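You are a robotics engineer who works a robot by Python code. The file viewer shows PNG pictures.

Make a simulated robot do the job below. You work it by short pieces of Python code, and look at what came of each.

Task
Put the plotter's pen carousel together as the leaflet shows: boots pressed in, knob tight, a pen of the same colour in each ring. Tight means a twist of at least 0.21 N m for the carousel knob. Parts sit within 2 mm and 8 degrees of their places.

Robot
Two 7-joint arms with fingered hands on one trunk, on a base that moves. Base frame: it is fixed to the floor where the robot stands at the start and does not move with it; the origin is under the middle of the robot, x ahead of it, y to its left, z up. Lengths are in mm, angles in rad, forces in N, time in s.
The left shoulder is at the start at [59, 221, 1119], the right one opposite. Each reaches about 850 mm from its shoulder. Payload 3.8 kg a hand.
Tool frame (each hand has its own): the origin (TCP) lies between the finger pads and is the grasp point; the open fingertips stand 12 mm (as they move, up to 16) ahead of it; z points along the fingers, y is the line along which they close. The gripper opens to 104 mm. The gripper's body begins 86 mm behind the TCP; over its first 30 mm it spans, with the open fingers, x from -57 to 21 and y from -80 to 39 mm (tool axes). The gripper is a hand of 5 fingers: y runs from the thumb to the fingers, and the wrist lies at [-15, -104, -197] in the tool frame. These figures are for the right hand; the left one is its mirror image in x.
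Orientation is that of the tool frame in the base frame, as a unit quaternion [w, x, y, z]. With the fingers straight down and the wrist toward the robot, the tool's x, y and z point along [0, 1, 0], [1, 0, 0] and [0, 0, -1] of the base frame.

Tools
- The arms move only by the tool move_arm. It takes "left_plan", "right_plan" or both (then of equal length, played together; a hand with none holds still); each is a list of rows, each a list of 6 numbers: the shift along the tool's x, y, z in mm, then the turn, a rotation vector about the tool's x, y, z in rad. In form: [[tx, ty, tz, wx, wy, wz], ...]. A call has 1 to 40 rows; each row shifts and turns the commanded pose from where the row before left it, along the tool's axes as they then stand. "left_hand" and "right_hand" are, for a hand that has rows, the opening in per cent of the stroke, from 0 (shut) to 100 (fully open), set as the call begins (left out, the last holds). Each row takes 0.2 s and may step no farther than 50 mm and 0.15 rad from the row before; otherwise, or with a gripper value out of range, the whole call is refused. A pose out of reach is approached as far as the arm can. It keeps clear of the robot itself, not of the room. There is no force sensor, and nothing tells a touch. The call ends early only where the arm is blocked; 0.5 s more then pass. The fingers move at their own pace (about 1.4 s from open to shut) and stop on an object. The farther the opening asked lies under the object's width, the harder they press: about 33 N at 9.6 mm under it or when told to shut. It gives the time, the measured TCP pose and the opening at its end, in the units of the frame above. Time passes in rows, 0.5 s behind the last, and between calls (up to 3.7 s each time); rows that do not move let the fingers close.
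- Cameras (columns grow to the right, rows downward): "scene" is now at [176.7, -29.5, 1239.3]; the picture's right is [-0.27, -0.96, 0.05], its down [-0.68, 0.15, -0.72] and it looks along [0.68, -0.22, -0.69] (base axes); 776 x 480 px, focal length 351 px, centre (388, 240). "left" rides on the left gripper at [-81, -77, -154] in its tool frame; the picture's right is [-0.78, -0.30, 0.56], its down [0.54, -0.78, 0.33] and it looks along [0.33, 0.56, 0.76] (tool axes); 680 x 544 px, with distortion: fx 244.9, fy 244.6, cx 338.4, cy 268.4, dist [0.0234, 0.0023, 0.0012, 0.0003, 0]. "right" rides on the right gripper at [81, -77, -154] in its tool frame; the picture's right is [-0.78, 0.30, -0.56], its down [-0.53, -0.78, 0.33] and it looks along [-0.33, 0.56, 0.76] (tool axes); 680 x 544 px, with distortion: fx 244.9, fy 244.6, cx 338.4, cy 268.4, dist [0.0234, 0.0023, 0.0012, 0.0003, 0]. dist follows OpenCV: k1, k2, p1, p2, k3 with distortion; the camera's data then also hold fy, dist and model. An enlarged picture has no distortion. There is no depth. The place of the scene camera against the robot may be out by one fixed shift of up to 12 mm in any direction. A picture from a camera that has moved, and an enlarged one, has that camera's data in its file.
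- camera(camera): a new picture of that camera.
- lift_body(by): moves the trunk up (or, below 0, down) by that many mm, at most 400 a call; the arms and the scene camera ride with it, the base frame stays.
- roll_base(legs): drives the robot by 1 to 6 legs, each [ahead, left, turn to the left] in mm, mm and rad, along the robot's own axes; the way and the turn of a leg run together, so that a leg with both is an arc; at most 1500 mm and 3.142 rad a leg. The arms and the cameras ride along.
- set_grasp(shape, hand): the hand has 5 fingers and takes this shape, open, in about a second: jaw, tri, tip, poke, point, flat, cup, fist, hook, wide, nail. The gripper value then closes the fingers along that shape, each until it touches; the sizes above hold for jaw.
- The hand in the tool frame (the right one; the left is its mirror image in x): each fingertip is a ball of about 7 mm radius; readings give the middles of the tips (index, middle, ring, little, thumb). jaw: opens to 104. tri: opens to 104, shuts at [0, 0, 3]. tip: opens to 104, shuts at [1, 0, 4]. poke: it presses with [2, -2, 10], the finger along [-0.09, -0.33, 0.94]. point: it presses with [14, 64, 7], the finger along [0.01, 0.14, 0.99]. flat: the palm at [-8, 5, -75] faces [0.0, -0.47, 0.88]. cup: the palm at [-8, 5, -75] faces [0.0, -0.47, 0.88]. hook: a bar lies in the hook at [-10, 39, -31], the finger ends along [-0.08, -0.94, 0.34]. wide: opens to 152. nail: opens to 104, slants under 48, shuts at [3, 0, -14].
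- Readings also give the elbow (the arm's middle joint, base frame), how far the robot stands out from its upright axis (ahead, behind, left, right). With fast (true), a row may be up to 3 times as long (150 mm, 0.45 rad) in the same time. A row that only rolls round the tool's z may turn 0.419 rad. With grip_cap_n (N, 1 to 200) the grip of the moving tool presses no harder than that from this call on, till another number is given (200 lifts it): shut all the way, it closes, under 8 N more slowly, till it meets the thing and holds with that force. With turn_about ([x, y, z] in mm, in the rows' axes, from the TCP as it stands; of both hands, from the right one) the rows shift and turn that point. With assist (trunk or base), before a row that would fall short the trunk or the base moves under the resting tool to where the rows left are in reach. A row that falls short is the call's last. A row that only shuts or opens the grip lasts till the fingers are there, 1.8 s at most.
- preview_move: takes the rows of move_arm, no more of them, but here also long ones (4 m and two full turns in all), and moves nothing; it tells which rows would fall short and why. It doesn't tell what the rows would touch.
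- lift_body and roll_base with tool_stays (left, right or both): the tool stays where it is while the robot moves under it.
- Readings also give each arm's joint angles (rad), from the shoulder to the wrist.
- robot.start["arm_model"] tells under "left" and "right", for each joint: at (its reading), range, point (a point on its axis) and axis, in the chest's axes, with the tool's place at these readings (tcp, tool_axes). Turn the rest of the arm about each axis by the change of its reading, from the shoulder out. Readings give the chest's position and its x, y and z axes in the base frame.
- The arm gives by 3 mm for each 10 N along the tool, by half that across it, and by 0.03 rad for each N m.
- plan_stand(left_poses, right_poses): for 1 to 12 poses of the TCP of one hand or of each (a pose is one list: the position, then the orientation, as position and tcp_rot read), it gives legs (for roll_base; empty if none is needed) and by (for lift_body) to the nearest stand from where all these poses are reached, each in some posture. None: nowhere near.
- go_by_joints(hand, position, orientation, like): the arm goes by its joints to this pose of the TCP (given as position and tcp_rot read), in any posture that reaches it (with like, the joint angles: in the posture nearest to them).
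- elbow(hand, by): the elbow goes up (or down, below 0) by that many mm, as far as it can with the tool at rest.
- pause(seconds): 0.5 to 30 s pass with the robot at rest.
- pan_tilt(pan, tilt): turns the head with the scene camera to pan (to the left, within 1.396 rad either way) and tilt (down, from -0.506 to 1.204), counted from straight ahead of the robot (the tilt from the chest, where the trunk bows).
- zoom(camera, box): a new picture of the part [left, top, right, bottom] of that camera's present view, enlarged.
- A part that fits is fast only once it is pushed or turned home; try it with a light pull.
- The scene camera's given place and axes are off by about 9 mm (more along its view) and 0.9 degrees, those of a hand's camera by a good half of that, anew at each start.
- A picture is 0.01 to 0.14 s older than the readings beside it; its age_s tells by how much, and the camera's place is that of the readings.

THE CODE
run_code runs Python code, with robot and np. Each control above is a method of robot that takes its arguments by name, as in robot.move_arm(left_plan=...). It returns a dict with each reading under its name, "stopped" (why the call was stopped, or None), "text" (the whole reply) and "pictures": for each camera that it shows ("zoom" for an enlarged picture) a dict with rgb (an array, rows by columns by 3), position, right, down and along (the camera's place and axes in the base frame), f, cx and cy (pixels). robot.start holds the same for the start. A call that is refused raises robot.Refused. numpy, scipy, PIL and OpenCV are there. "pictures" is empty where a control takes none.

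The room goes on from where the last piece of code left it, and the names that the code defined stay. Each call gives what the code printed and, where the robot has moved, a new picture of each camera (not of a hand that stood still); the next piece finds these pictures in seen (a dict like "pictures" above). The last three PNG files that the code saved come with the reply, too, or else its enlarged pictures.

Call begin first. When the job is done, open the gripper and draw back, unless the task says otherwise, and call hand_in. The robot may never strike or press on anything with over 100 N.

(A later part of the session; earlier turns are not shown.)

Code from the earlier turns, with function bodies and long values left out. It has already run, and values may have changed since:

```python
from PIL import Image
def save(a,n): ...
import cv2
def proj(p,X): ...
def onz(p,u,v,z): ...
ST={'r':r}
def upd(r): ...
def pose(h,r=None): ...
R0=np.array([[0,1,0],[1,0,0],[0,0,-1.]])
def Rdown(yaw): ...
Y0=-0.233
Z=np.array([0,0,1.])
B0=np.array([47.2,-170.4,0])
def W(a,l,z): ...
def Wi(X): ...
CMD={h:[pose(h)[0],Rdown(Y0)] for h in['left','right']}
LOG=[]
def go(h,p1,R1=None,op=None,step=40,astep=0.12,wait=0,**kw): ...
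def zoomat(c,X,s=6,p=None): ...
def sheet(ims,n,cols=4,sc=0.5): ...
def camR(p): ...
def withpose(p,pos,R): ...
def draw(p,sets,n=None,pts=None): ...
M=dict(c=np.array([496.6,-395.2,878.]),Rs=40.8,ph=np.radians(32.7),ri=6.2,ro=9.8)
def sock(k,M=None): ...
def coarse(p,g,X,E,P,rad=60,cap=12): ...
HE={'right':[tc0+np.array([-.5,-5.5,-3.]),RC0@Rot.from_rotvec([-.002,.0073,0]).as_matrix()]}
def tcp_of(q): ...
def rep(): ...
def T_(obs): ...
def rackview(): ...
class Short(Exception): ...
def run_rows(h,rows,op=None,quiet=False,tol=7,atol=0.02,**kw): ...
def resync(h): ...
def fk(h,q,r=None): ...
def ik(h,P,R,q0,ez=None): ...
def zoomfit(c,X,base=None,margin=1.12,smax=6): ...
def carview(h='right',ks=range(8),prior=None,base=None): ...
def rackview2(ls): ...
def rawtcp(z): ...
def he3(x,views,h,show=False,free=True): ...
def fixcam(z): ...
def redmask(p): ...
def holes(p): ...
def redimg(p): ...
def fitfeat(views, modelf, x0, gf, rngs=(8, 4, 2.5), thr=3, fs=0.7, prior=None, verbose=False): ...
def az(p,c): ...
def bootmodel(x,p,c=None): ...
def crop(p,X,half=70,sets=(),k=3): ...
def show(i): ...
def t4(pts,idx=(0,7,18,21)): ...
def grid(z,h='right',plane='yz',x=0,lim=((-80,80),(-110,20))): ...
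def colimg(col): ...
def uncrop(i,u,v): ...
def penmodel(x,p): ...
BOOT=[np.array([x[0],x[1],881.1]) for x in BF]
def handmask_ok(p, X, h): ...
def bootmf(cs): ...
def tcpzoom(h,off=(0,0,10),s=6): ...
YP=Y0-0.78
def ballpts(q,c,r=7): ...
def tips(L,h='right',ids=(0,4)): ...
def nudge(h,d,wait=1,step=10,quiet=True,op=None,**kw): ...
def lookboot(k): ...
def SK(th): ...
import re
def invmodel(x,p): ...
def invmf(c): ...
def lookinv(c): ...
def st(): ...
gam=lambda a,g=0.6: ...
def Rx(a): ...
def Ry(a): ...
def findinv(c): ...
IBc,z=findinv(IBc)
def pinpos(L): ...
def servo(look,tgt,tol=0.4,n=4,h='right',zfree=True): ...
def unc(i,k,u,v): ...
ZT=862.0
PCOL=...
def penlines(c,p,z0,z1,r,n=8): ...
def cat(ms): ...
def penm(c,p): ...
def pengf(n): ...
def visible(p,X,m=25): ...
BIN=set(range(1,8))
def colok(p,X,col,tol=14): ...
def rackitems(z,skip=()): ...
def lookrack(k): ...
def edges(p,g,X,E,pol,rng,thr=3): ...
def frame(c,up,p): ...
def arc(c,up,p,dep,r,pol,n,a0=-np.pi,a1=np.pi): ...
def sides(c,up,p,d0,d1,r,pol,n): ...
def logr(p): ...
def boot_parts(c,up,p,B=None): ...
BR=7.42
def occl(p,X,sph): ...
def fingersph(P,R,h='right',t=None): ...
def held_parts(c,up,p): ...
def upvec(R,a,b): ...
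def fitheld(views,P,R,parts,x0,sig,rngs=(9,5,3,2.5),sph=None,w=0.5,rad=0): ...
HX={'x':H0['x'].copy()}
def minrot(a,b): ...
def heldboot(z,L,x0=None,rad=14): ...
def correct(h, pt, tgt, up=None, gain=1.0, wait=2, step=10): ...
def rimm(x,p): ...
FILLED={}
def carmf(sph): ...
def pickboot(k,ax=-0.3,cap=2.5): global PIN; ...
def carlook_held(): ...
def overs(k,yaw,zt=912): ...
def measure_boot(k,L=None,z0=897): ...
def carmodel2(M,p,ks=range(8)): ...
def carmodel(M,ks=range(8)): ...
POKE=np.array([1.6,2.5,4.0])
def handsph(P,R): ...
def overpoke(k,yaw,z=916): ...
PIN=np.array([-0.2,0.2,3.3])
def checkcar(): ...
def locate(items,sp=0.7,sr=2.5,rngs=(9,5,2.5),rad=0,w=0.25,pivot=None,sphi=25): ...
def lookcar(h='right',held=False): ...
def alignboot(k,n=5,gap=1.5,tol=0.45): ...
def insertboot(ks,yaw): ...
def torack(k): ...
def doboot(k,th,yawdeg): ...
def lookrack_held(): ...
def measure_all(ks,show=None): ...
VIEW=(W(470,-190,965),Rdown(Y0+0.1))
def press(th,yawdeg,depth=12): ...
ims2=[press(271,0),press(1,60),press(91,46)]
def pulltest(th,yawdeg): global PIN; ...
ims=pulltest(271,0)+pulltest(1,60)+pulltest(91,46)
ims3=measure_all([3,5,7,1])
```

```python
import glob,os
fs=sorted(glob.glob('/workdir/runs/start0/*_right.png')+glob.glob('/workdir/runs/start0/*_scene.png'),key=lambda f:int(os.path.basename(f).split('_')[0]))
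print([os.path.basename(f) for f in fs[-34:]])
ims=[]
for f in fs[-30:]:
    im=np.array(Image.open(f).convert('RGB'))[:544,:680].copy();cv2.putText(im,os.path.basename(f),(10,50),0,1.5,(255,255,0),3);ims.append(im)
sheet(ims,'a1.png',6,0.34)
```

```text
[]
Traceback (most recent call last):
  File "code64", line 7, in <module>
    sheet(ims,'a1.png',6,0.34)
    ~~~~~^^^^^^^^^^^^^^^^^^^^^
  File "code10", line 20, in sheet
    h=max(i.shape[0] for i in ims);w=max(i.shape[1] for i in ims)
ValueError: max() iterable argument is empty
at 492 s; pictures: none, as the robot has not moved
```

```python
print(os.getcwd(),len(os.listdir('.')),sorted(os.listdir('.'))[-15:])
for l in LOG[-42:]:
    t=l[5];print(re.search(r'time_s: (\S+)',t).group(1),Wi(l[1]).round(),(l[3]-l[1]).round(1),Wi(eval(re.search(r'right_elbow: (.*)',t).group(1))).round(),Wi(eval(re.search(r'left_position: (.*)',t).group(1))).round())
```

```text
/workdir/runs/start0 12 ['.link', '.mark', '.new', '.shown', 'a1.png', 'a2.png', 'now.json', 'pics', 'printed.txt', 's.png', 't.png', 'u.png']
439.8 [483. -81. 907.] [-1.3  1.1  1.7] [ 245. -438. 1171.] [ 400.  249. 1127.]
440.5 [482. -80. 907.] [-0.8 -0.   0.9] [ 245. -438. 1171.] [ 400.  249. 1127.]
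441.6 [482. -80. 903.] [ 0.3 -0.5  3.2] [ 249. -440. 1171.] [ 399.  249. 1127.]
443.7 [482. -80. 895.] [-0.1 -0.3 11.2] [ 250. -440. 1170.] [ 398.  249. 1128.]
445.2 [482. -80. 915.] [0.5 0.4 2. ] [ 246. -440. 1172.] [ 399.  248. 1128.]
446.2 [482. -80. 958.] [ 0.3 -0.5  3.4] [ 242. -441. 1185.] [ 400.  248. 1128.]
447.9 [ 470. -190.  965.] [-0.5  1.3  4.6] [ 177. -484. 1171.] [ 400.  248. 1128.]
451.9 [ 470. -190.  965.] [-0.8  1.2  4.7] [ 177. -484. 1171.] [ 399.  248. 1128.]
453.7 [ 482. -157.  914.] [1.3 0.8 2.3] [ 224. -453. 1170.] [ 399.  248. 1128.]
454.8 [ 482. -158.  901.] [0.3 0.9 1.7] [ 226. -454. 1167.] [ 399.  248. 1128.]
455.8 [ 482. -157.  896.] [0.3 2.  1.2] [ 228. -457. 1167.] [ 399.  248. 1128.]
456.5 [ 483. -158.  897.] [-0.7  1.7  0.4] [ 229. -456. 1164.] [ 399.  248. 1128.]
457.4 [ 483. -158.  897.] [-0.7  1.5  0.2] [ 229. -456. 1164.] [ 400.  248. 1128.]
458.0 [ 483. -158.  897.] [-0.9  1.6  0.2] [ 229. -456. 1164.] [ 399.  248. 1128.]
459.1 [ 483. -158.  900.] [-0.2  0.4 -0.5] [ 224. -458. 1166.] [ 399.  248. 1128.]
459.8 [ 483. -158.  897.] [-0.6 -0.7  0.8] [ 228. -457. 1166.] [ 399.  248. 1128.]
461.8 [ 483. -158.  897.] [-0.5 -0.5  1.1] [ 228. -457. 1166.] [ 399.  248. 1128.]
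462.7 [ 483. -158.  911.] [-2.3  0.7  0.3] [ 226. -461. 1168.] [ 399.  248. 1128.]
463.8 [ 483. -158.  958.] [ 1.8 -0.1  1.1] [ 215. -461. 1184.] [ 400.  250. 1127.]
466.9 [ 522. -116.  914.] [-1.6  0.1  2.4] [ 247. -440. 1161.] [ 400.  249. 1127.]
468.0 [ 523. -116.  902.] [-0.4 -1.3  2.6] [ 248. -441. 1154.] [ 400.  250. 1127.]
469.3 [ 523. -116.  896.] [-1.1 -0.2  0.9] [ 248. -440. 1152.] [ 400.  250. 1127.]
469.9 [ 522. -116.  896.] [-0.7 -0.4  0.7] [ 248. -441. 1155.] [ 400.  250. 1127.]
470.8 [ 522. -116.  896.] [-0.6 -0.2  0.6] [ 251. -441. 1150.] [ 400.  250. 1127.]
471.4 [ 522. -116.  896.] [-0.6 -0.3  0.6] [ 250. -443. 1151.] [ 400.  250. 1127.]
472.6 [ 522. -116.  899.] [-0.7 -0.3  1.2] [ 250. -443. 1151.] [ 400.  250. 1127.]
473.3 [ 522. -116.  896.] [-1.  -0.1  1.1] [ 247. -441. 1153.] [ 400.  250. 1127.]
475.3 [ 522. -116.  896.] [-1.1 -0.1  1.4] [ 247. -441. 1153.] [ 400.  250. 1127.]
476.3 [ 522. -116.  910.] [-1.7  0.6  2.7] [ 245. -442. 1156.] [ 400.  250. 1127.]
477.5 [ 522. -116.  958.] [ 0.4 -2.1 -0.6] [ 247. -442. 1168.] [ 400.  250. 1127.]
480.1 [481. -77. 914.] [ 1.2 -0.3  0.9] [ 248. -436. 1178.] [ 401.  249. 1127.]
481.3 [480. -78. 902.] [2.4 0.8 0.7] [ 251. -438. 1171.] [ 401.  249. 1127.]
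482.1 [480. -79. 897.] [ 1.3  0.4 -0.3] [ 250. -437. 1169.] [ 401.  249. 1127.]
482.8 [480. -78. 896.] [ 0.3 -0.2  1.4] [ 250. -437. 1169.] [ 401.  249. 1127.]
483.8 [480. -78. 896.] [0.5 0.1 1.2] [ 251. -436. 1172.] [ 401.  249. 1127.]
484.4 [480. -78. 896.] [0.5 0.  1.1] [ 252. -435. 1169.] [ 401.  249. 1127.]
485.4 [480. -78. 900.] [-0.2 -0.7  0.5] [ 250. -438. 1172.] [ 401.  249. 1127.]
486.1 [480. -78. 897.] [-0.2  0.2  2.3] [ 251. -436. 1171.] [ 401.  249. 1127.]
488.1 [480. -78. 897.] [-0.2  0.   2.4] [ 251. -436. 1171.] [ 401.  249. 1127.]
489.0 [480. -78. 911.] [-0.3 -0.6  2.3] [ 247. -439. 1174.] [ 401.  249. 1127.]
490.1 [480. -78. 958.] [ 1.6  1.5 -0.2] [ 242. -437. 1181.] [ 400.  250. 1128.]
491.9 [ 470. -190.  965.] [-1.3  1.2  2.7] [ 177. -485. 1171.] [ 399.  250. 1128.]
at 492 s; pictures: none, as the robot has not moved
```

```python
fs=sorted(glob.glob('pics/*_right.png')+glob.glob('pics/*_scene.png'),key=lambda f:int(os.path.basename(f).split('_')[0]))
print(len(fs),[os.path.basename(f) for f in fs[-30:]])
ims=[]
for f in fs[-30:]:
    im=np.array(Image.open(f).convert('RGB'))[:544,:680].copy();cv2.putText(im,os.path.basename(f),(10,50),0,1.5,(255,255,0),3);ims.append(im)
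if ims: sheet(ims,'a1.png',6,0.34)
```

```text
256 ['814_right.png', '820_right.png', '822_right.png', '824_right.png', '826_right.png', '828_right.png', '830_right.png', '830_scene.png', '834_right.png', '837_right.png', '840_right.png', '845_right.png', '849_right.png', '857_right.png', '860_right.png', '863_right.png', '868_right.png', '872_right.png', '880_right.png', '883_right.png', '886_right.png', '891_right.png', '895_right.png', '903_right.png', '905_right.png', '907_right.png', '909_right.png', '911_right.png', '913_right.png', '913_scene.png']
at 492 s; pictures: a1.png
```

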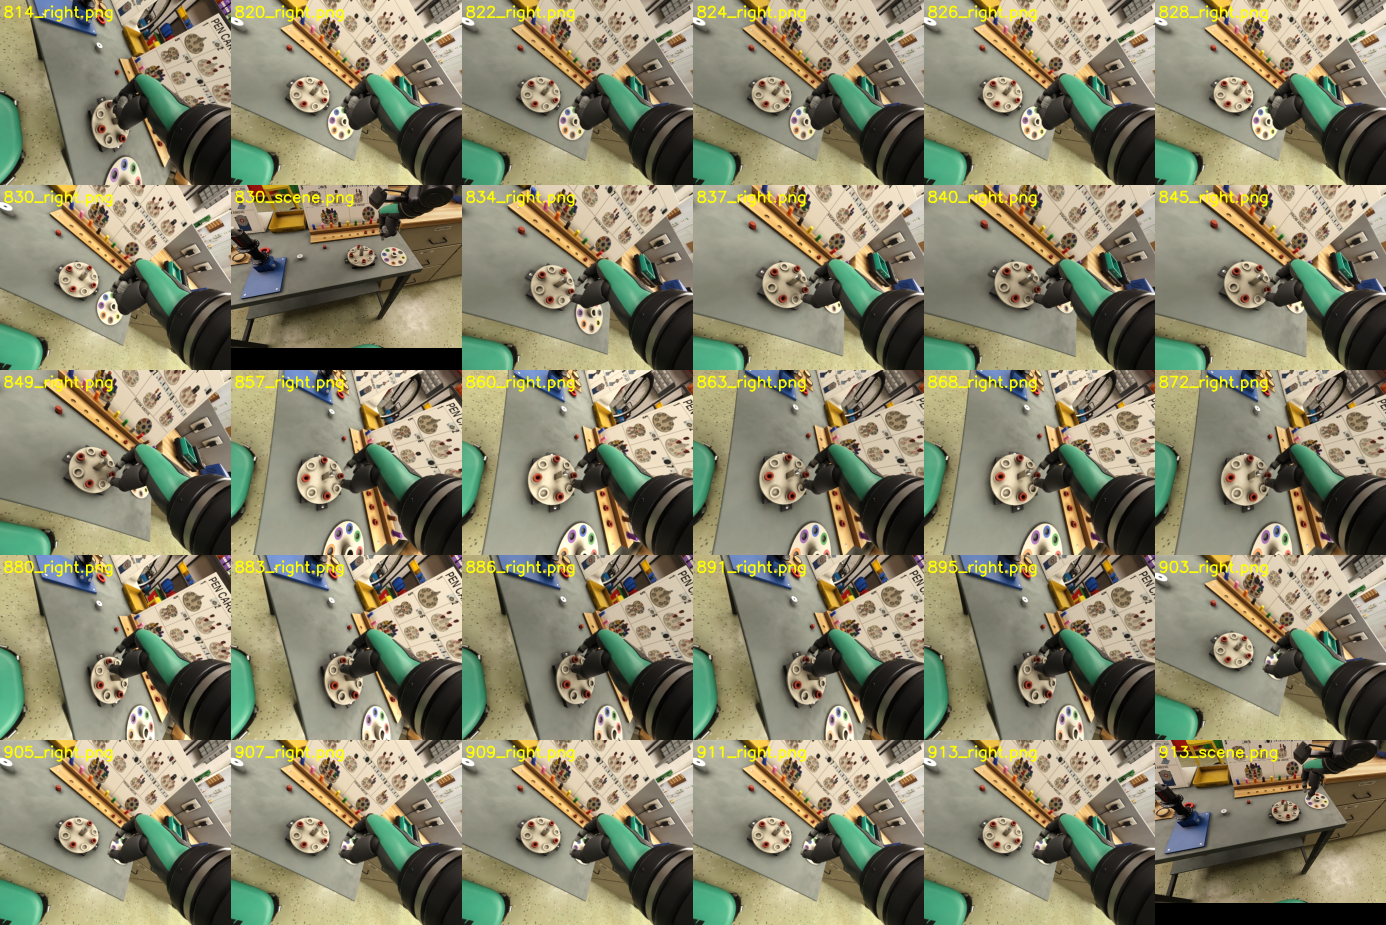

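```python
ims=doboot(5,226,6);ims+=doboot(6,316,-4);sheet(ims,'a1.png',4,0.85)
```

```text
right cmd [ 632.58 -172.75  893.  ] err [-2.77 -0.    2.8 ] mrad [-3. -3. -3.] open 16.0 q [ 1.98  0.51 -1.98  1.47  1.16 -1.42  1.81]
   e [  2.72   0.49 -11.49] 0.72 88 137
   e [-1.77  1.18 -0.63] 0.49 93 129
   e [-0.63  0.47 -0.18] 0.69 84 133
   e [ 0.65 -0.45 -0.12] 0.71 88 138
   e [ 0.66 -0.26  0.12] 0.69 87 138
500.2 5.3 [0.8, 12.1, 4.5] [-9.2, -3.6, -52.3] [0.6, -12.7, 4.1]
held [-2.8   0.42  0.61 -0.07  0.12] 0.23 68 501.1
Traceback (most recent call last):
  File "code67", line 1, in <module>
    ims=doboot(5,226,6);ims+=doboot(6,316,-4);sheet(ims,'a1.png',4,0.85)
  File "code60", line 75, in doboot
    save(gam(crop(H['q'],H['c']-4*H['up'],100,H['pts'][0],3)),'a1.png');raise Exception('poor grasp')
                                                                        ^^^^^^^^^^^^^^^^^^^^^^^^^^^^^
Exception: poor grasp
at 501 s; pictures: scene, right, a1.png
```

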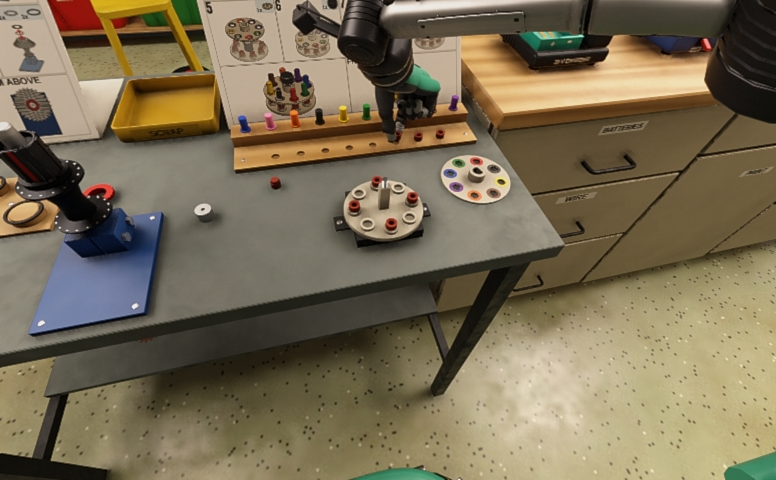

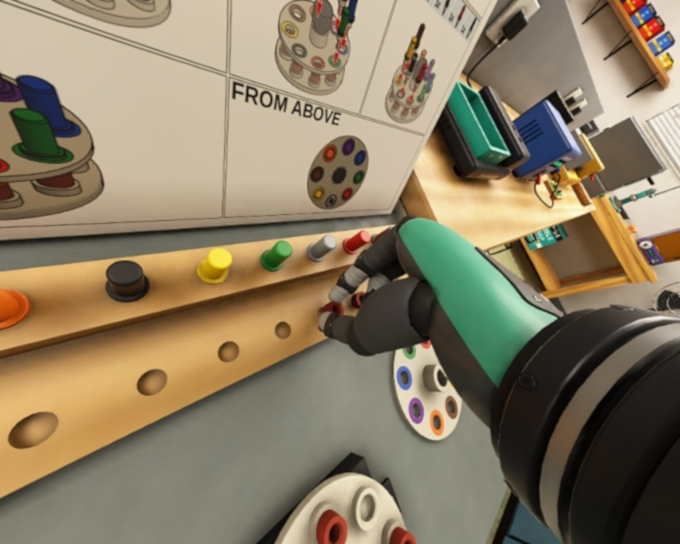

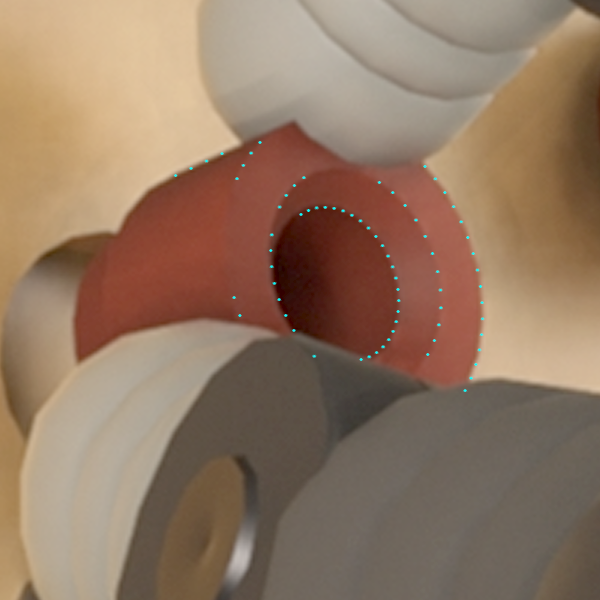

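```python
def lookrack_held2():
    z=tcpzoom('right',(0,0,8),6);zw=tcpzoom('right',(20,0,8),2.6)
    L=locate(rackitems(zw),rad=0,rngs=(7,4,2.5));ST['Pv']=L['P'];return L,heldboot(z,L)
def putback(k):
    rim=np.r_[BOOT[k][:2],872.1]
    for i in range(4):
        L,H=lookrack_held2();e=rim+1.0*Z-H['tip'];print('e',e,'up',H['up'],H['x'],H['med'].round(2),H['inl'])
        if i==3 or (np.linalg.norm(e[:2])<0.6 and np.linalg.norm(H['up'][:2])<0.08): break
        correct('right',H['tip'],rim+1.0*Z,H['up'] if np.linalg.norm(H['up'][:2])>0.06 else None,gain=0.7)
    nudge('right',[e[0]*.5,e[1]*.5,e[2]-4],step=2)
    L,H=lookrack_held2();print('top',H['c']-BOOT[k],'up',H['up'],H['x'])
    run_rows('right',[[0.]*6]*5,op=19,quiet=True)
    go('right',np.r_[BOOT[k][:2],892],Rdown(YP),step=5,wait=2)
    L=lookrack(k);return gam(L['qs'][0]['rgb'])
save(putback(5),'a1.png')
def pickboot(k,ax=-0.1,cap=2.5):
    global PIN
    PIN=np.array([ax,0.2,3.3])
    tgt=np.r_[BOOT[k][:2],879.5]
    L=lookrack(k);nudge('right',tgt+4*Z-pinpos(L),wait=2)
    for i in range(14):
        L=lookrack(k);e=tgt-pinpos(L);et=L['R'].T@e;low=pinpos(L)[2]<878.8
        print('   e(tool)',et,'pin z',pinpos(L)[2].round(1),L['inl'],L['n'])
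        good=abs(et[0])<0.55 and abs(et[1])<0.9
        if good and low: break
        if good and abs(e[2])<1.0: nudge('right',[0,0,e[2]-2.0],wait=2)
        else: nudge('right',e*np.array([.7,.7,1]) if np.linalg.norm(e[:2])<1.5 else e,wait=2)
    else: raise Exception('no centring')
    run_rows('right',[[0.]*6],op=0,grip_cap_n=cap,quiet=True);run_rows('right',[[0.]*6]*2,quiet=True);st()
    nudge('right',[0,0,9],step=3,wait=0)
    HX['x']=np.array([0.,.3,.7,0,0]);L,H=lookrack_held();print('held',H['x'],H['med'].round(2),H['inl'],ST['r']['time_s']);return H
```

```text
e [ 0.59  0.18 -1.57] up [ 0.   -0.13  0.99] [-2.87  0.49  0.75 -0.07  0.12] 0.2 69
e [-0.1  -0.22 -1.94] up [ 0.01 -0.03  1.  ] [-2.66  0.56  0.73 -0.05  0.12] 0.2 72
top [ 0.98 -0.46  0.71] up [ 0.06 -0.02  1.  ] [-2.79  0.7   0.54 -0.    0.14]
right cmd [ 632.58 -172.75  892.  ] err [-0.34 -1.17  3.2 ] mrad [ 1. -2.  2.] open 19.2 q [ 1.99  0.5  -1.98  1.46  1.17 -1.42  1.81]
at 506 s; pictures: scene, right, a1.png
```

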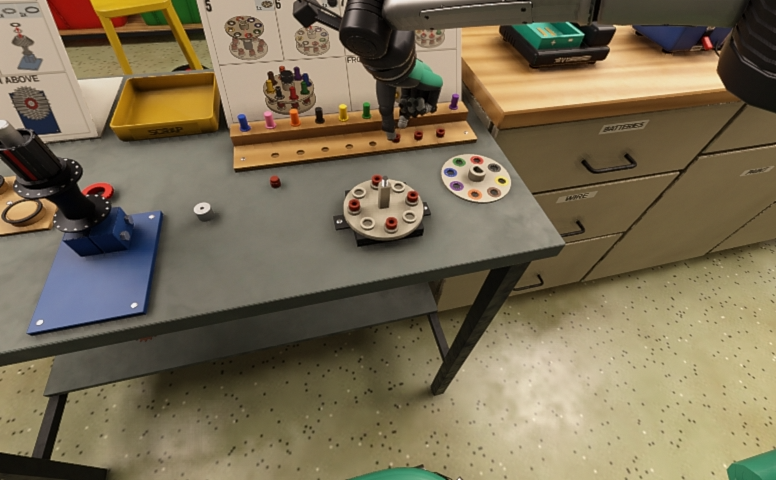

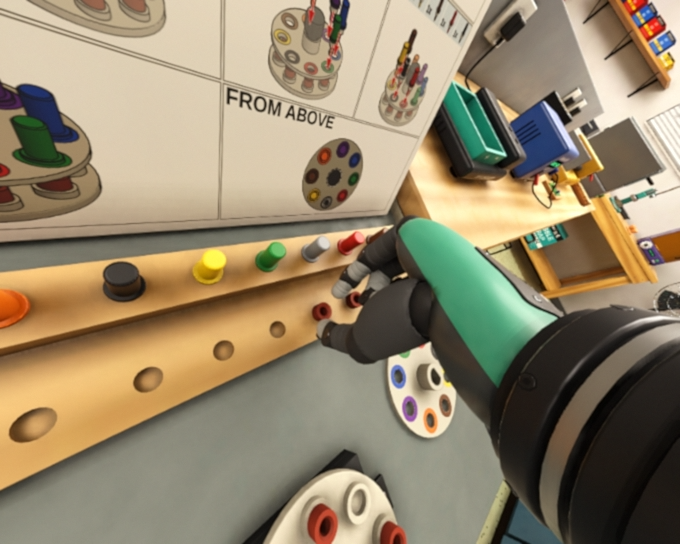

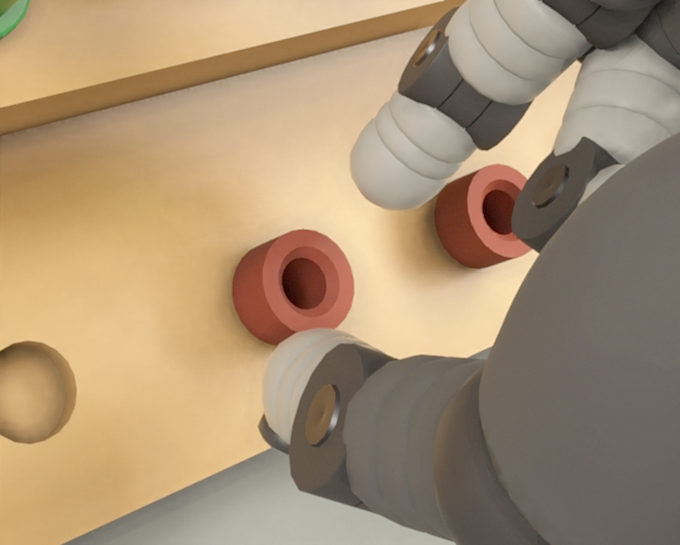

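```python
def doboot(k,th,yawdeg,there=False):
    if not there: torack(k)
    for tr in range(3):
        H=pickboot(k)
        if H['inl']>45 and abs(H['x'][0])<1.6 and np.abs(H['x'][3:]).max()<0.13: break
        print('regrasp');putback(k)
    else: raise Exception('poor grasp')
    BIN.discard(k);ks=SK(th);yaw=Y0+np.radians(yawdeg);overs(ks,yaw,914)
    return insertboot(ks,yaw)
ims=doboot(5,226,6,True);sheet(ims,'a1.png',4,0.85)
```

```text
e(tool) [ 0.27 -0.45  4.  ] pin z 883.5 96 134
   e(tool) [-0.67  0.05  0.59] pin z 880.1 98 135
   e(tool) [ 0.59  0.33 -0.63] pin z 878.9 98 137
   e(tool) [0.37 0.24 0.03] pin z 879.5 110 140
   e(tool) [ 0.96 -0.29 -0.8 ] pin z 878.7 107 137
   e(tool) [-0.22  0.14 -0.21] pin z 879.3 111 136
   e(tool) [-0.14  0.75 -0.75] pin z 878.7 102 135
512.5 8.3 [1.5, 12.4, 4.5] [-9.0, -2.9, -52.2] [0.1, -13.3, 2.4]
held [-0.92  0.16  1.08  0.01  0.04] 0.5 80 513.4
right cmd [ 453.8  -145.81  914.  ] err [ 1.54 -0.72  3.5 ] mrad [ 2.  1. -2.] open 8.2 q [ 2.18  1.07 -2.03  2.34  1.03 -1.14  1.31]
 t 516.7 e [ -1.65   1.22 -14.48] up [ 0.09 -0.03] x [-0.79  0.13  0.52 -0.01  0.1 ] 66 car 0.2 352 387
 t 517.7 e [ 0.66 -0.03  1.99] up [-0.06  0.03] x [-0.94  0.13  0.94  0.01  0.03] 83 car 0.18 313 351
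 t 518.6 e [ 0.9  -0.26 -0.52] up [0. 0.] x [-0.99  0.18  0.96  0.01  0.04] 83 car 0.18 316 349
 t 519.3 e [-0.21  0.16  0.89] up [0. 0.] x [-1.    0.18  0.96  0.01  0.04] 81 car 0.19 316 349
  tip [-0.5   0.48 -0.86] up [-0.01  0.  ] [-1.02  0.2   0.8   0.01  0.03] 86
  tip [-0.35  0.03 -4.29] up [-0.01 -0.01] [-0.88  0.2   0.59 -0.    0.03] 82
at 525 s; pictures: scene, right, a1.png
```

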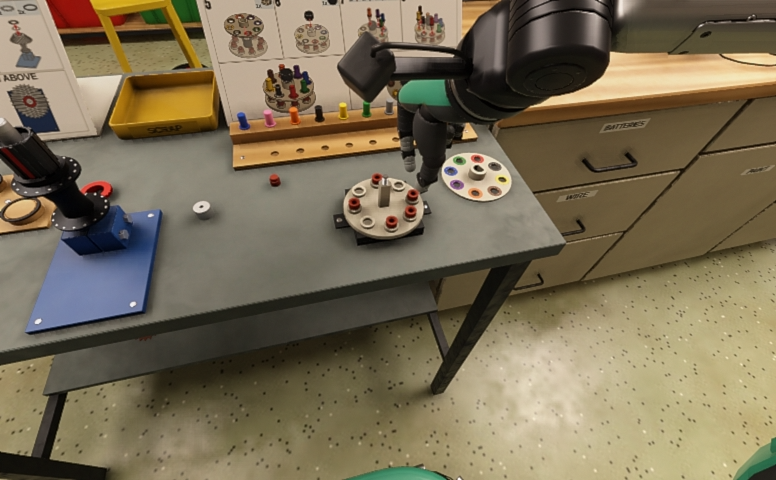

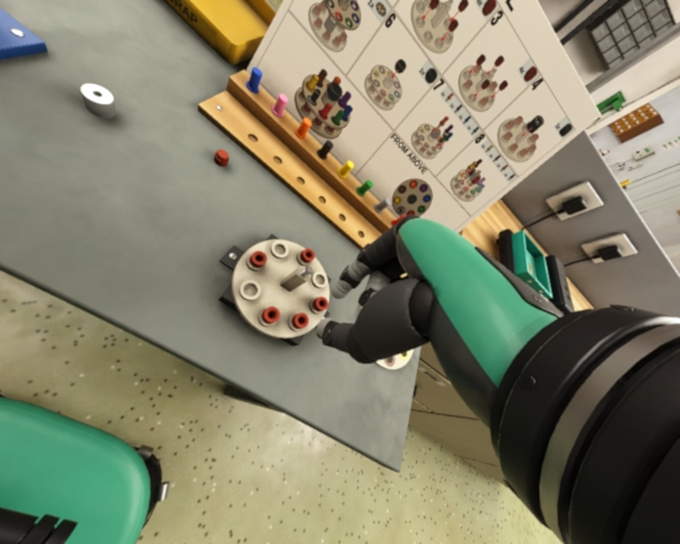

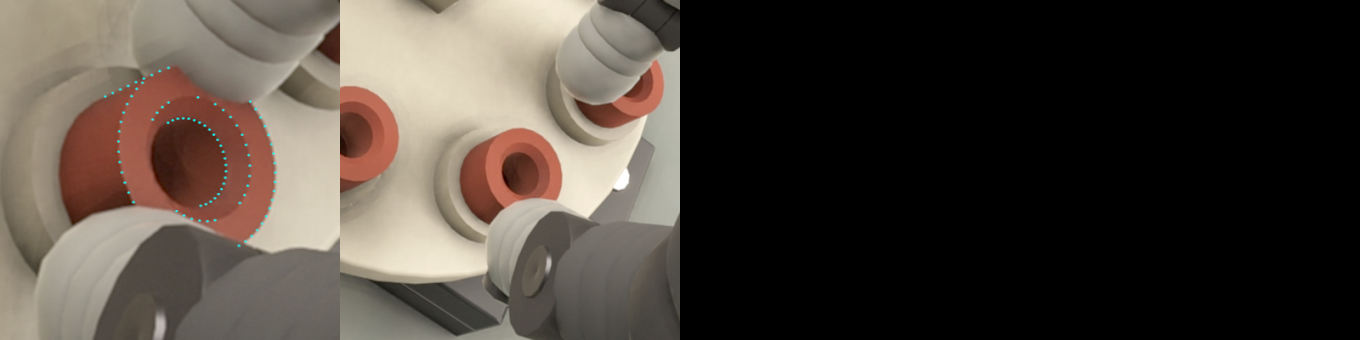

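```python
ims=doboot(6,316,-4);ims+=doboot(7,136,96);sheet(ims,'a1.png',4,0.85)
```

```text
right cmd [ 633.19 -211.64  893.  ] err [-0.48 -0.61  3.2 ] mrad [-1. -2.  2.] open 19.4 q [ 1.98  0.6  -1.98  1.5   1.13 -1.39  1.75]
   e(tool) [-0.66  0.01  3.64] pin z 883.1 82 94
   e(tool) [ 0.05 -0.72 -0.69] pin z 878.8 69 93
   e(tool) [-0.26  0.82 -1.42] pin z 878.1 75 95
532.2 9.9 [0.4, 12.8, 4.1] [-8.0, -3.9, -50.5] [0.8, -13.2, 3.7]
held [-1.19  0.83  0.73 -0.01  0.04] 0.36 76 533.1
right cmd [ 510.34 -144.75  914.  ] err [-1.34 -0.14  3.5 ] mrad [ 6. -1. -3.] open 9.7 q [ 2.09  0.91 -1.98  2.13  1.03 -1.19  1.43]
 t 536.2 e [ -0.35   0.14 -12.79] up [-0.01 -0.01] x [-0.77  0.53  0.6  -0.   -0.01] 81 car 0.26 361 376
 t 537.0 e [-0.26 -0.1  -0.61] up [-0.01  0.  ] x [-0.81  0.58  0.67  0.01 -0.01] 83 car 0.23 305 320
  tip [ 0.53  0.06 -0.78] up [-0.01  0.01] [-0.78  0.53  0.57  0.01 -0.01] 86
  tip [ 0.31 -0.39 -4.17] up [-0.02 -0.03] [-0.51  0.49  0.33 -0.03 -0.01] 82
right cmd [ 633.91 -250.63  893.  ] err [0.35 0.62 2.3 ] mrad [-1. -2. -0.] open 18.0 q [ 1.96  0.68 -1.98  1.49  1.11 -1.35  1.7 ]
   e(tool) [-0.25  1.29  5.62] pin z 885.1 47 51
   e(tool) [ 1.05  0.42 -1.  ] pin z 878.5 40 54
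   e(tool) [ 0.34 -0.64 -0.41] pin z 879.1 31 49
   e(tool) [ 1.08 -1.26 -1.47] pin z 878.0 30 51
   e(tool) [ 0.11  0.78 -0.1 ] pin z 879.4 52 54
   e(tool) [-0.21  0.68 -0.45] pin z 879.0 52 54
   e(tool) [ 0.4   0.01 -2.36] pin z 877.1 31 54
552.7 15.2 [1.1, 14.3, 4.4] [-7.7, -3.7, -51.5] [0.2, -13.2, 3.0]
held [-0.14  0.91  0.71 -0.01  0.05] 0.38 74 553.6
right cmd [452.73 -89.24 914.  ] err [-0.19 -0.9   4.2 ] mrad [-0.  0.  0.] open 14.7 q [ 1.83  0.92 -1.68  1.85  2.1  -1.06 -0.89]
 t 558.8 e [  0.56   0.23 -14.68] up [0.04 0.05] x [ 0.21  1.02  0.46 -0.03  0.06] 74 car 0.24 172 192
 t 559.7 e [ 0.52 -0.99 -0.45] up [0.   0.01] x [-0.01  1.24  0.87 -0.03  0.06] 69 car 0.31 141 162
 t 560.4 e [-0.02 -0.49  1.84] up [0.01 0.  ] x [-0.02  1.22  0.82 -0.04  0.06] 70 car 0.23 142 160
 t 561.1 e [-1.14  1.15 -0.7 ] up [-0.01  0.01] x [ 0.08  1.11  0.63 -0.03  0.07] 77 car 0.27 147 170
 t 561.8 e [ 0.49 -0.07  0.95] up [0.01 0.01] x [-0.05  1.24  0.84 -0.04  0.07] 73 car 0.23 137 161
  tip [-0.28 -0.18 -0.8 ] up [0.   0.01] [ 0.05  1.2   0.75 -0.04  0.07] 71
  tip [-0.08  0.67 -4.81] up [-0.02  0.01] [-0.07  1.18  0.73 -0.01  0.06] 73
at 567 s; pictures: scene, right, a1.png
```

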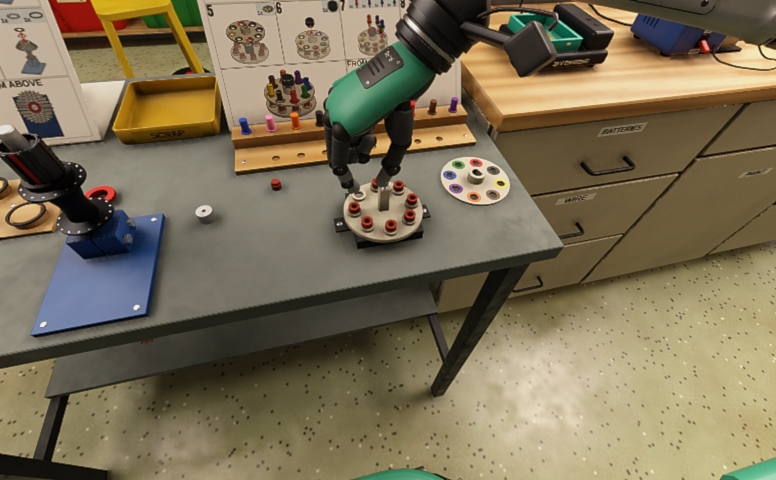

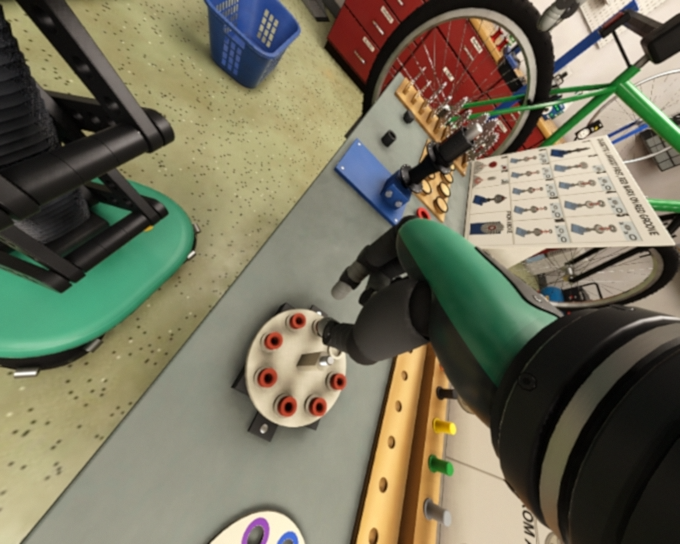

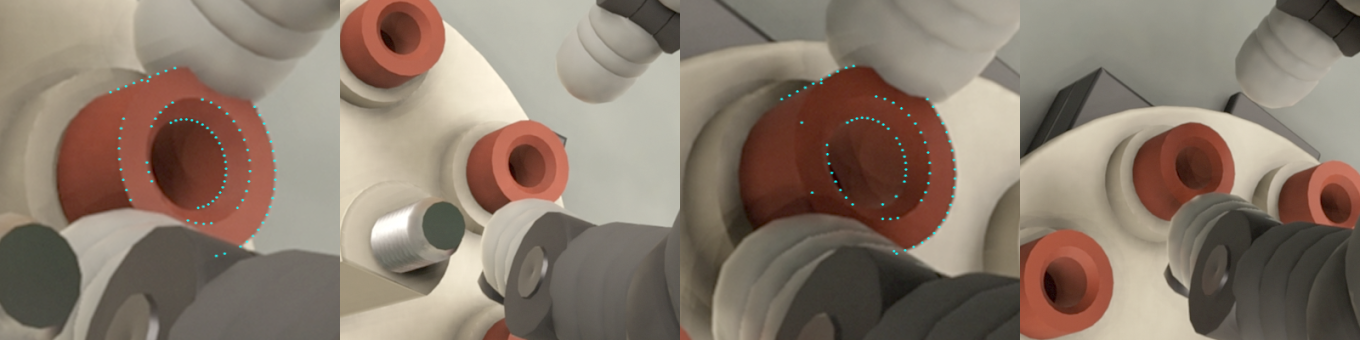

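```python
def Rlean(yawdeg,lean):
    # lean>0: the hand's body leans toward its +x (camera) side
    R=Rdown(Y0+np.radians(yawdeg));return R@Ry(-np.radians(lean))
R=Rlean(70,40);print('hand body dir',Wi(B0-R[:,2]))
qn=ST['r']['right_joint angles']
for yw in(30,50,70):
  for P_,ln in((W(573,26,872),40),(W(510,20,872),0),(W(510,20,872),-38),(W(510,20,872),42)):
    R=Rlean(yw,ln);q,e,mg,el=ik('right',P_,R,[1.9,.6,-1.8,1.7,1.6,-.9,0],1150)
    print(yw,ln,q,round(e,1),round(mg,2),el.round(),'cam',Wi(P_+R@HE['right'][0]).round(),'wrist',Wi(P_+R@np.array([-15,-104,-197])).round())
go('right',W(560,10,958),Rdown(Y0+np.radians(70)),op=22,wait=2)
z=fixcam(zoomat('right',IBc,6));z2=zoomat('scene',IBc,4)
```

```text
hand body dir [-0.6   0.22  0.77]
30 40 [ 1.88  0.11 -1.97  1.58  0.77 -1.36  0.94] 0.0 0.51 [ 349. -225. 1150.] cam [419. 127. 942.] wrist [ 425.   74. 1033.]
30 0 [ 1.88  0.54 -1.87  1.89  1.04 -0.92  1.06] 0.0 0.63 [ 321. -346. 1150.] cam [ 398.   49. 1031.] wrist [ 427.  -45. 1069.]
30 -38 [ 1.91  0.68 -2.08  1.73  2.18 -0.32  0.27] 0.0 0.49 [ 299. -385. 1148.] cam [ 455.  -51. 1047.] wrist [ 486. -147. 1018.]
30 42 [ 1.88  0.14 -1.95  1.81  0.73 -1.54  1.05] 0.0 0.46 [ 349. -233. 1150.] cam [355. 123. 936.] wrist [ 360.   73. 1028.]
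50 40 [ 1.88  0.29 -1.97  1.75  0.64 -1.1   0.75] 0.0 0.6 [ 343. -279. 1150.] cam [394.  68. 942.] wrist [ 418.   20. 1033.]
50 0 [ 1.89  0.58 -1.88  1.82  1.32 -0.72  0.51] 0.0 0.68 [ 316. -357. 1150.] cam [ 395.    9. 1031.] wrist [ 455.  -69. 1069.]
50 -38 [ 1.89  0.54 -2.09  1.45  2.76 -0.67 -0.47] 0.0 0.1 [ 320. -349. 1146.] cam [ 483.  -65. 1047.] wrist [ 545. -145. 1018.]
50 42 [ 1.88  0.33 -1.97  1.99  0.56 -1.29  0.86] 0.0 0.53 [ 341. -288. 1150.] cam [329.  64. 936.] wrist [ 351.   18. 1028.]
70 40 [ 1.89  0.46 -1.98  1.83  0.62 -0.77  0.47] 0.0 0.58 [ 330. -325. 1149.] cam [390.   4. 942.] wrist [ 429.  -32. 1033.]
70 0 [ 1.88  0.57 -1.89  1.69  1.78 -0.68 -0.19] 0.0 0.67 [ 318. -353. 1149.] cam [ 406.  -30. 1031.] wrist [ 489.  -83. 1069.]
70 -38 [ 1.83  0.34 -2.08  1.09  2.86 -1.08 -0.76] 0.0 0.0 [ 341. -294. 1132.] cam [ 514.  -70. 1047.] wrist [ 600. -123. 1018.]
70 42 [ 1.89  0.52 -2.    2.08  0.47 -0.94  0.61] 0.0 0.44 [ 324. -341. 1149.] cam [325.  -1. 936.] wrist [ 361.  -36. 1028.]
right cmd [560.  10. 958.] err [-0.31 -0.31  2.3 ] mrad [ 3. -3.  6.] open 22.8 q [ 1.96  0.52 -1.76  1.49  1.98 -0.89 -0.37]
at 569 s; pictures: scene, right, 1104_zoom.png, 1106_zoom.png
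```

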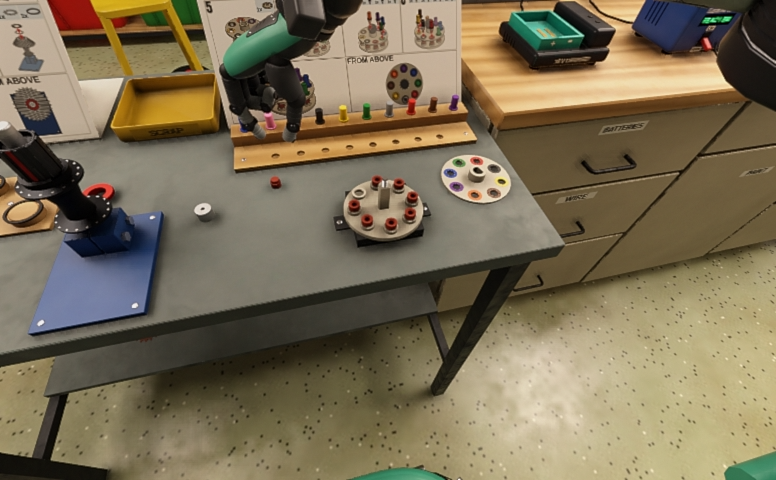

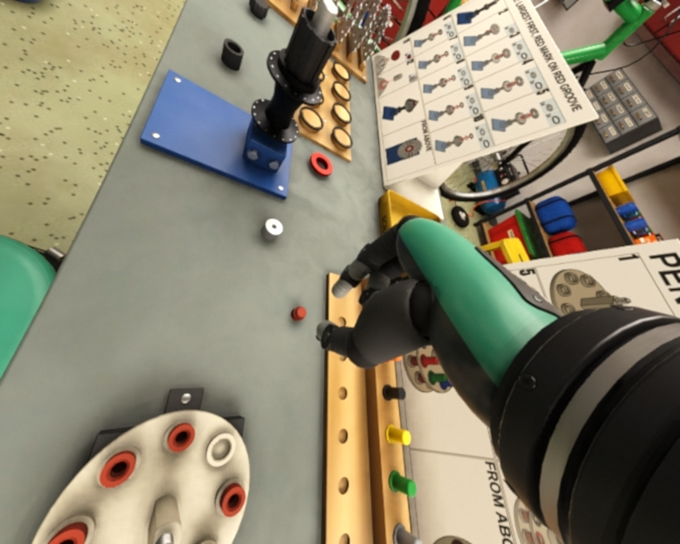

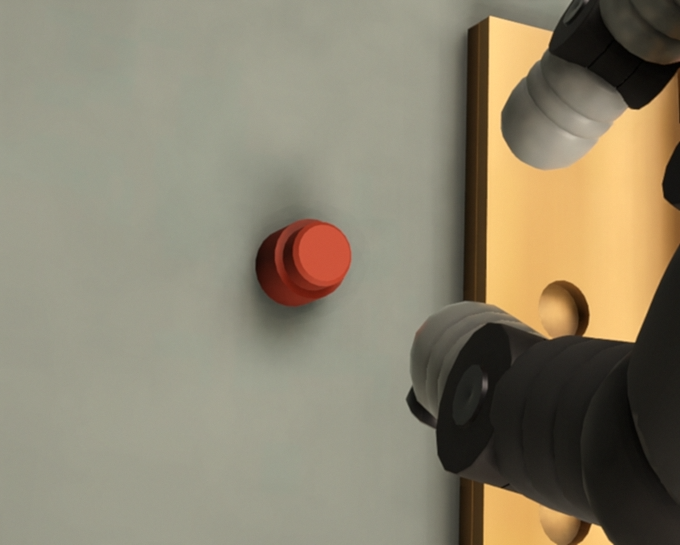

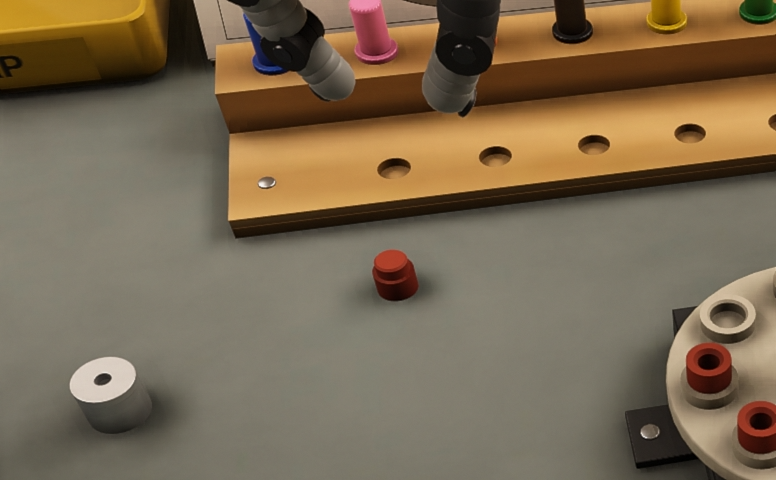

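```python
HB=13.5
def invm2(c,p):   # c: centre of the mouth face, on the bench
    t=c+HB*Z
    return cat([arc(t,Z,p,0.7,5.9,1,12,-1.2,-0.3),arc(t,Z,p,0.7,5.9,1,12,0.3,1.2),sides(t,Z,p,5.2,HB-.7,BR,1,10),arc(t,Z,p,HB,BR,1,26,np.pi-1.45,np.pi+1.45)])
def findboot(q,c,mf,rad=40):
    X,E,P=mf(c,q);_,dx,dy=coarse(q,redimg(q),X,E[:,:3],P,rad)
    u=proj(q,c);c=onz(q,u[0]+dx,u[1]+dy,c[2])
    x,md,n,O=fitfeat([q],lambda x,p:mf(np.r_[x,c[2]],p),c[:2],redimg,rngs=(6,3));print('found',Wi(np.r_[x,c[2]]),round(md,2),n);return np.r_[x,c[2]]
cs=[];c=np.r_[IBc[:2],ZT]
for p_,yw in((W(575,20,900),70),(W(572,24,900),20),(W(575,20,905),100)):
    go('right',p_,Rdown(Y0+np.radians(yw)),step=20,wait=2,quiet=True);q=fixcam(tcpzoom('right',(0,0,25),6));cs.append(findboot(q,c,invm2))
c=np.mean(cs,0);IB0=c.copy();i0=gam(crop(q,c+6*Z,90,[invm2(c,q)[0]],2))
PIN=np.array([0.,0.2,3.3])
Rg=Rlean(62,40)
go('right',c+35*Z-Rg@PIN,Rg,op=21,wait=2)
def lookinv2(c):
    z=tcpzoom('right',(0,0,8),6);P,R=tcp_of(fixcam(z));sph=fingersph(P,R)
    def mf(p):
        X,E,Pp=invm2(c,p);ok=occl(p,X,sph);return X[ok],E[ok],Pp[ok]
    return locate([(z,mf,redimg)],rad=20,sp=0.6,sr=2)
L=lookinv2(c);print(pinpos(L)-c,L['med'],L['inl'],L['n'],L['dx'])
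nudge('right',c+16*Z-pinpos(L),wait=2);L=lookinv2(c);print(pinpos(L)-c,L['med'],L['inl'],L['n'],L['dx'])
sheet([i0,gam(draw(L['qs'][0],[L['O'][0][0]]+tips(L)))],'a1.png',2,1)
```

```text
found [570.97  25.41 862.  ] 0.26 70
found [572.26  25.78 862.  ] 0.33 70
found [571.2   24.77 862.  ] 0.38 70
right cmd [569.51  26.14 899.53] err [-0.2  -1.11  3.97] mrad [-0. -0. -1.] open 22.6 q [ 2.    0.39 -2.01  1.85  0.7  -0.9   0.61]
[ 1.33 -0.68 38.98] 0.41061195567082226 47 65 [ 0.6   0.32  0.27  0.25 -1.23  0.94  0.  ]
[ 1.17 -1.35 16.18] 0.43083890649198964 43 51 [ 0.34  0.03  0.68 -0.29 -1.68  0.24  0.  ]
at 579 s; pictures: scene, right, a1.png
```

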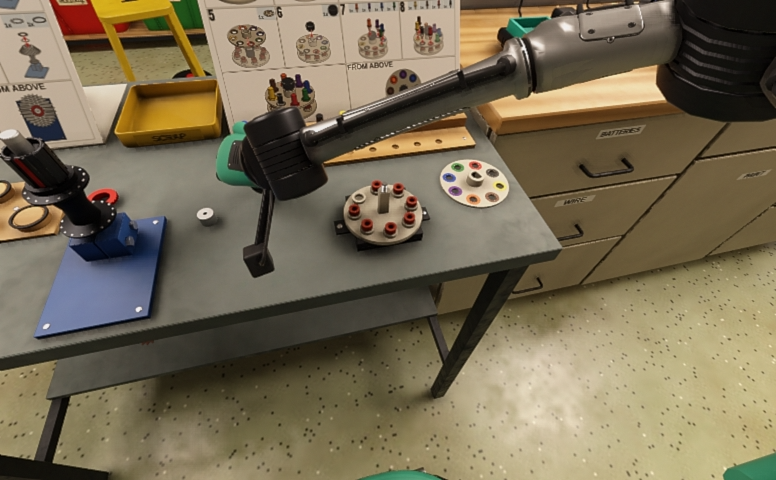

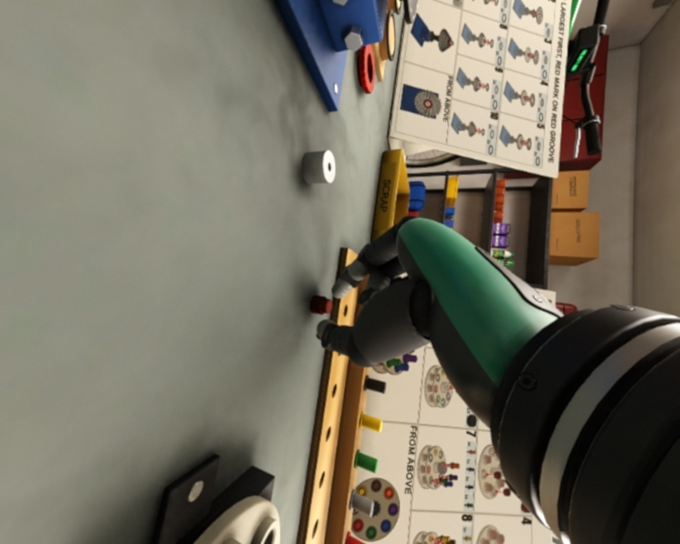

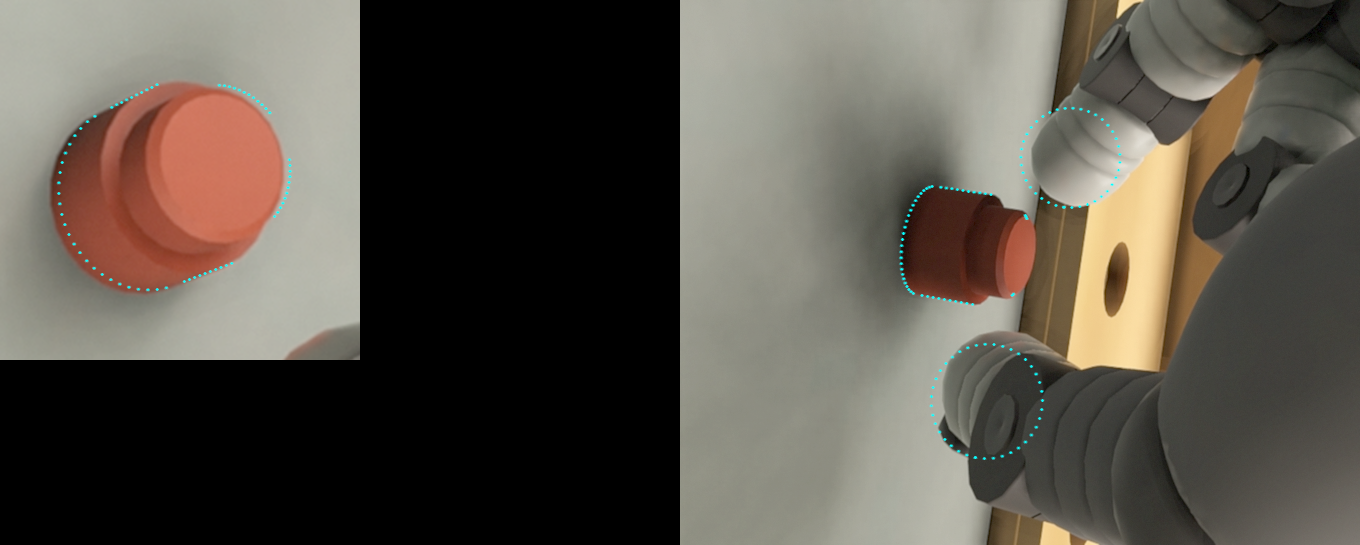

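```python
PIN=np.array([-0.4,0.3,3.1]);c=IB0
for tz in(10,7.5,6.5,6.3,6.3):
    L=lookinv2(c);e=c+tz*Z-pinpos(L);print(pinpos(L)-c,L['inl'],L['n'],'meas-cmd z',pose('right')[0][2]-CMD['right'][0][2])
    if tz<6.4 and np.linalg.norm(e[:2])<0.6 and e[2]>-1: break
    e[2]=max(e[2],-1.0) if tz<6.4 else e[2]
    nudge('right',e*[.8,.8,1],wait=2)
L=lookinv2(c);print(pinpos(L)-c,L['inl'],L['n']);ims=[gam(L['qs'][0]['rgb'][100:440,170:510])]
run_rows('right',[[0.]*6],op=0,grip_cap_n=2.5,quiet=True);run_rows('right',[[0.]*6]*3,quiet=True);st()
ims.append(gam(tcpzoom('right',(0,0,8),6)['rgb'][100:440,170:510]))
nudge('right',[0,0,7],step=2.5,wait=1);st()
ims.append(gam(tcpzoom('right',(0,0,8),6)['rgb'][100:440,170:510]))
sheet(ims,'a1.png',3,1.3)
```

```text
[ 1.38 -1.4  16.58] 41 51 meas-cmd z 3.5504500096226366
[-2.23  0.59 10.76] 42 51 meas-cmd z 3.433094002724033
[-0.06  0.79  8.13] 47 49 meas-cmd z 6.096776571355349
Traceback (most recent call last):
  File "code73", line 6, in <module>
    nudge('right',e*[.8,.8,1],wait=2)
    ~~~~~^^^^^^^^^^^^^^^^^^^^^^^^^^^^
  File "code33", line 3, in nudge
    return run_rows(h,rows,op,quiet=quiet,**kw)
  File "code19", line 16, in run_rows
    raise Short(str((Wi(p1),e,ea,r['stopped'])))
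Short: (array([568.75,  26.69, 865.08]), array([-0.64, -0.44,  7.42]), array([-0., -0.,  0.]), None)
at 581 s; pictures: scene, right, 1119_zoom.png, 1121_zoom.png, 1123_zoom.png
```

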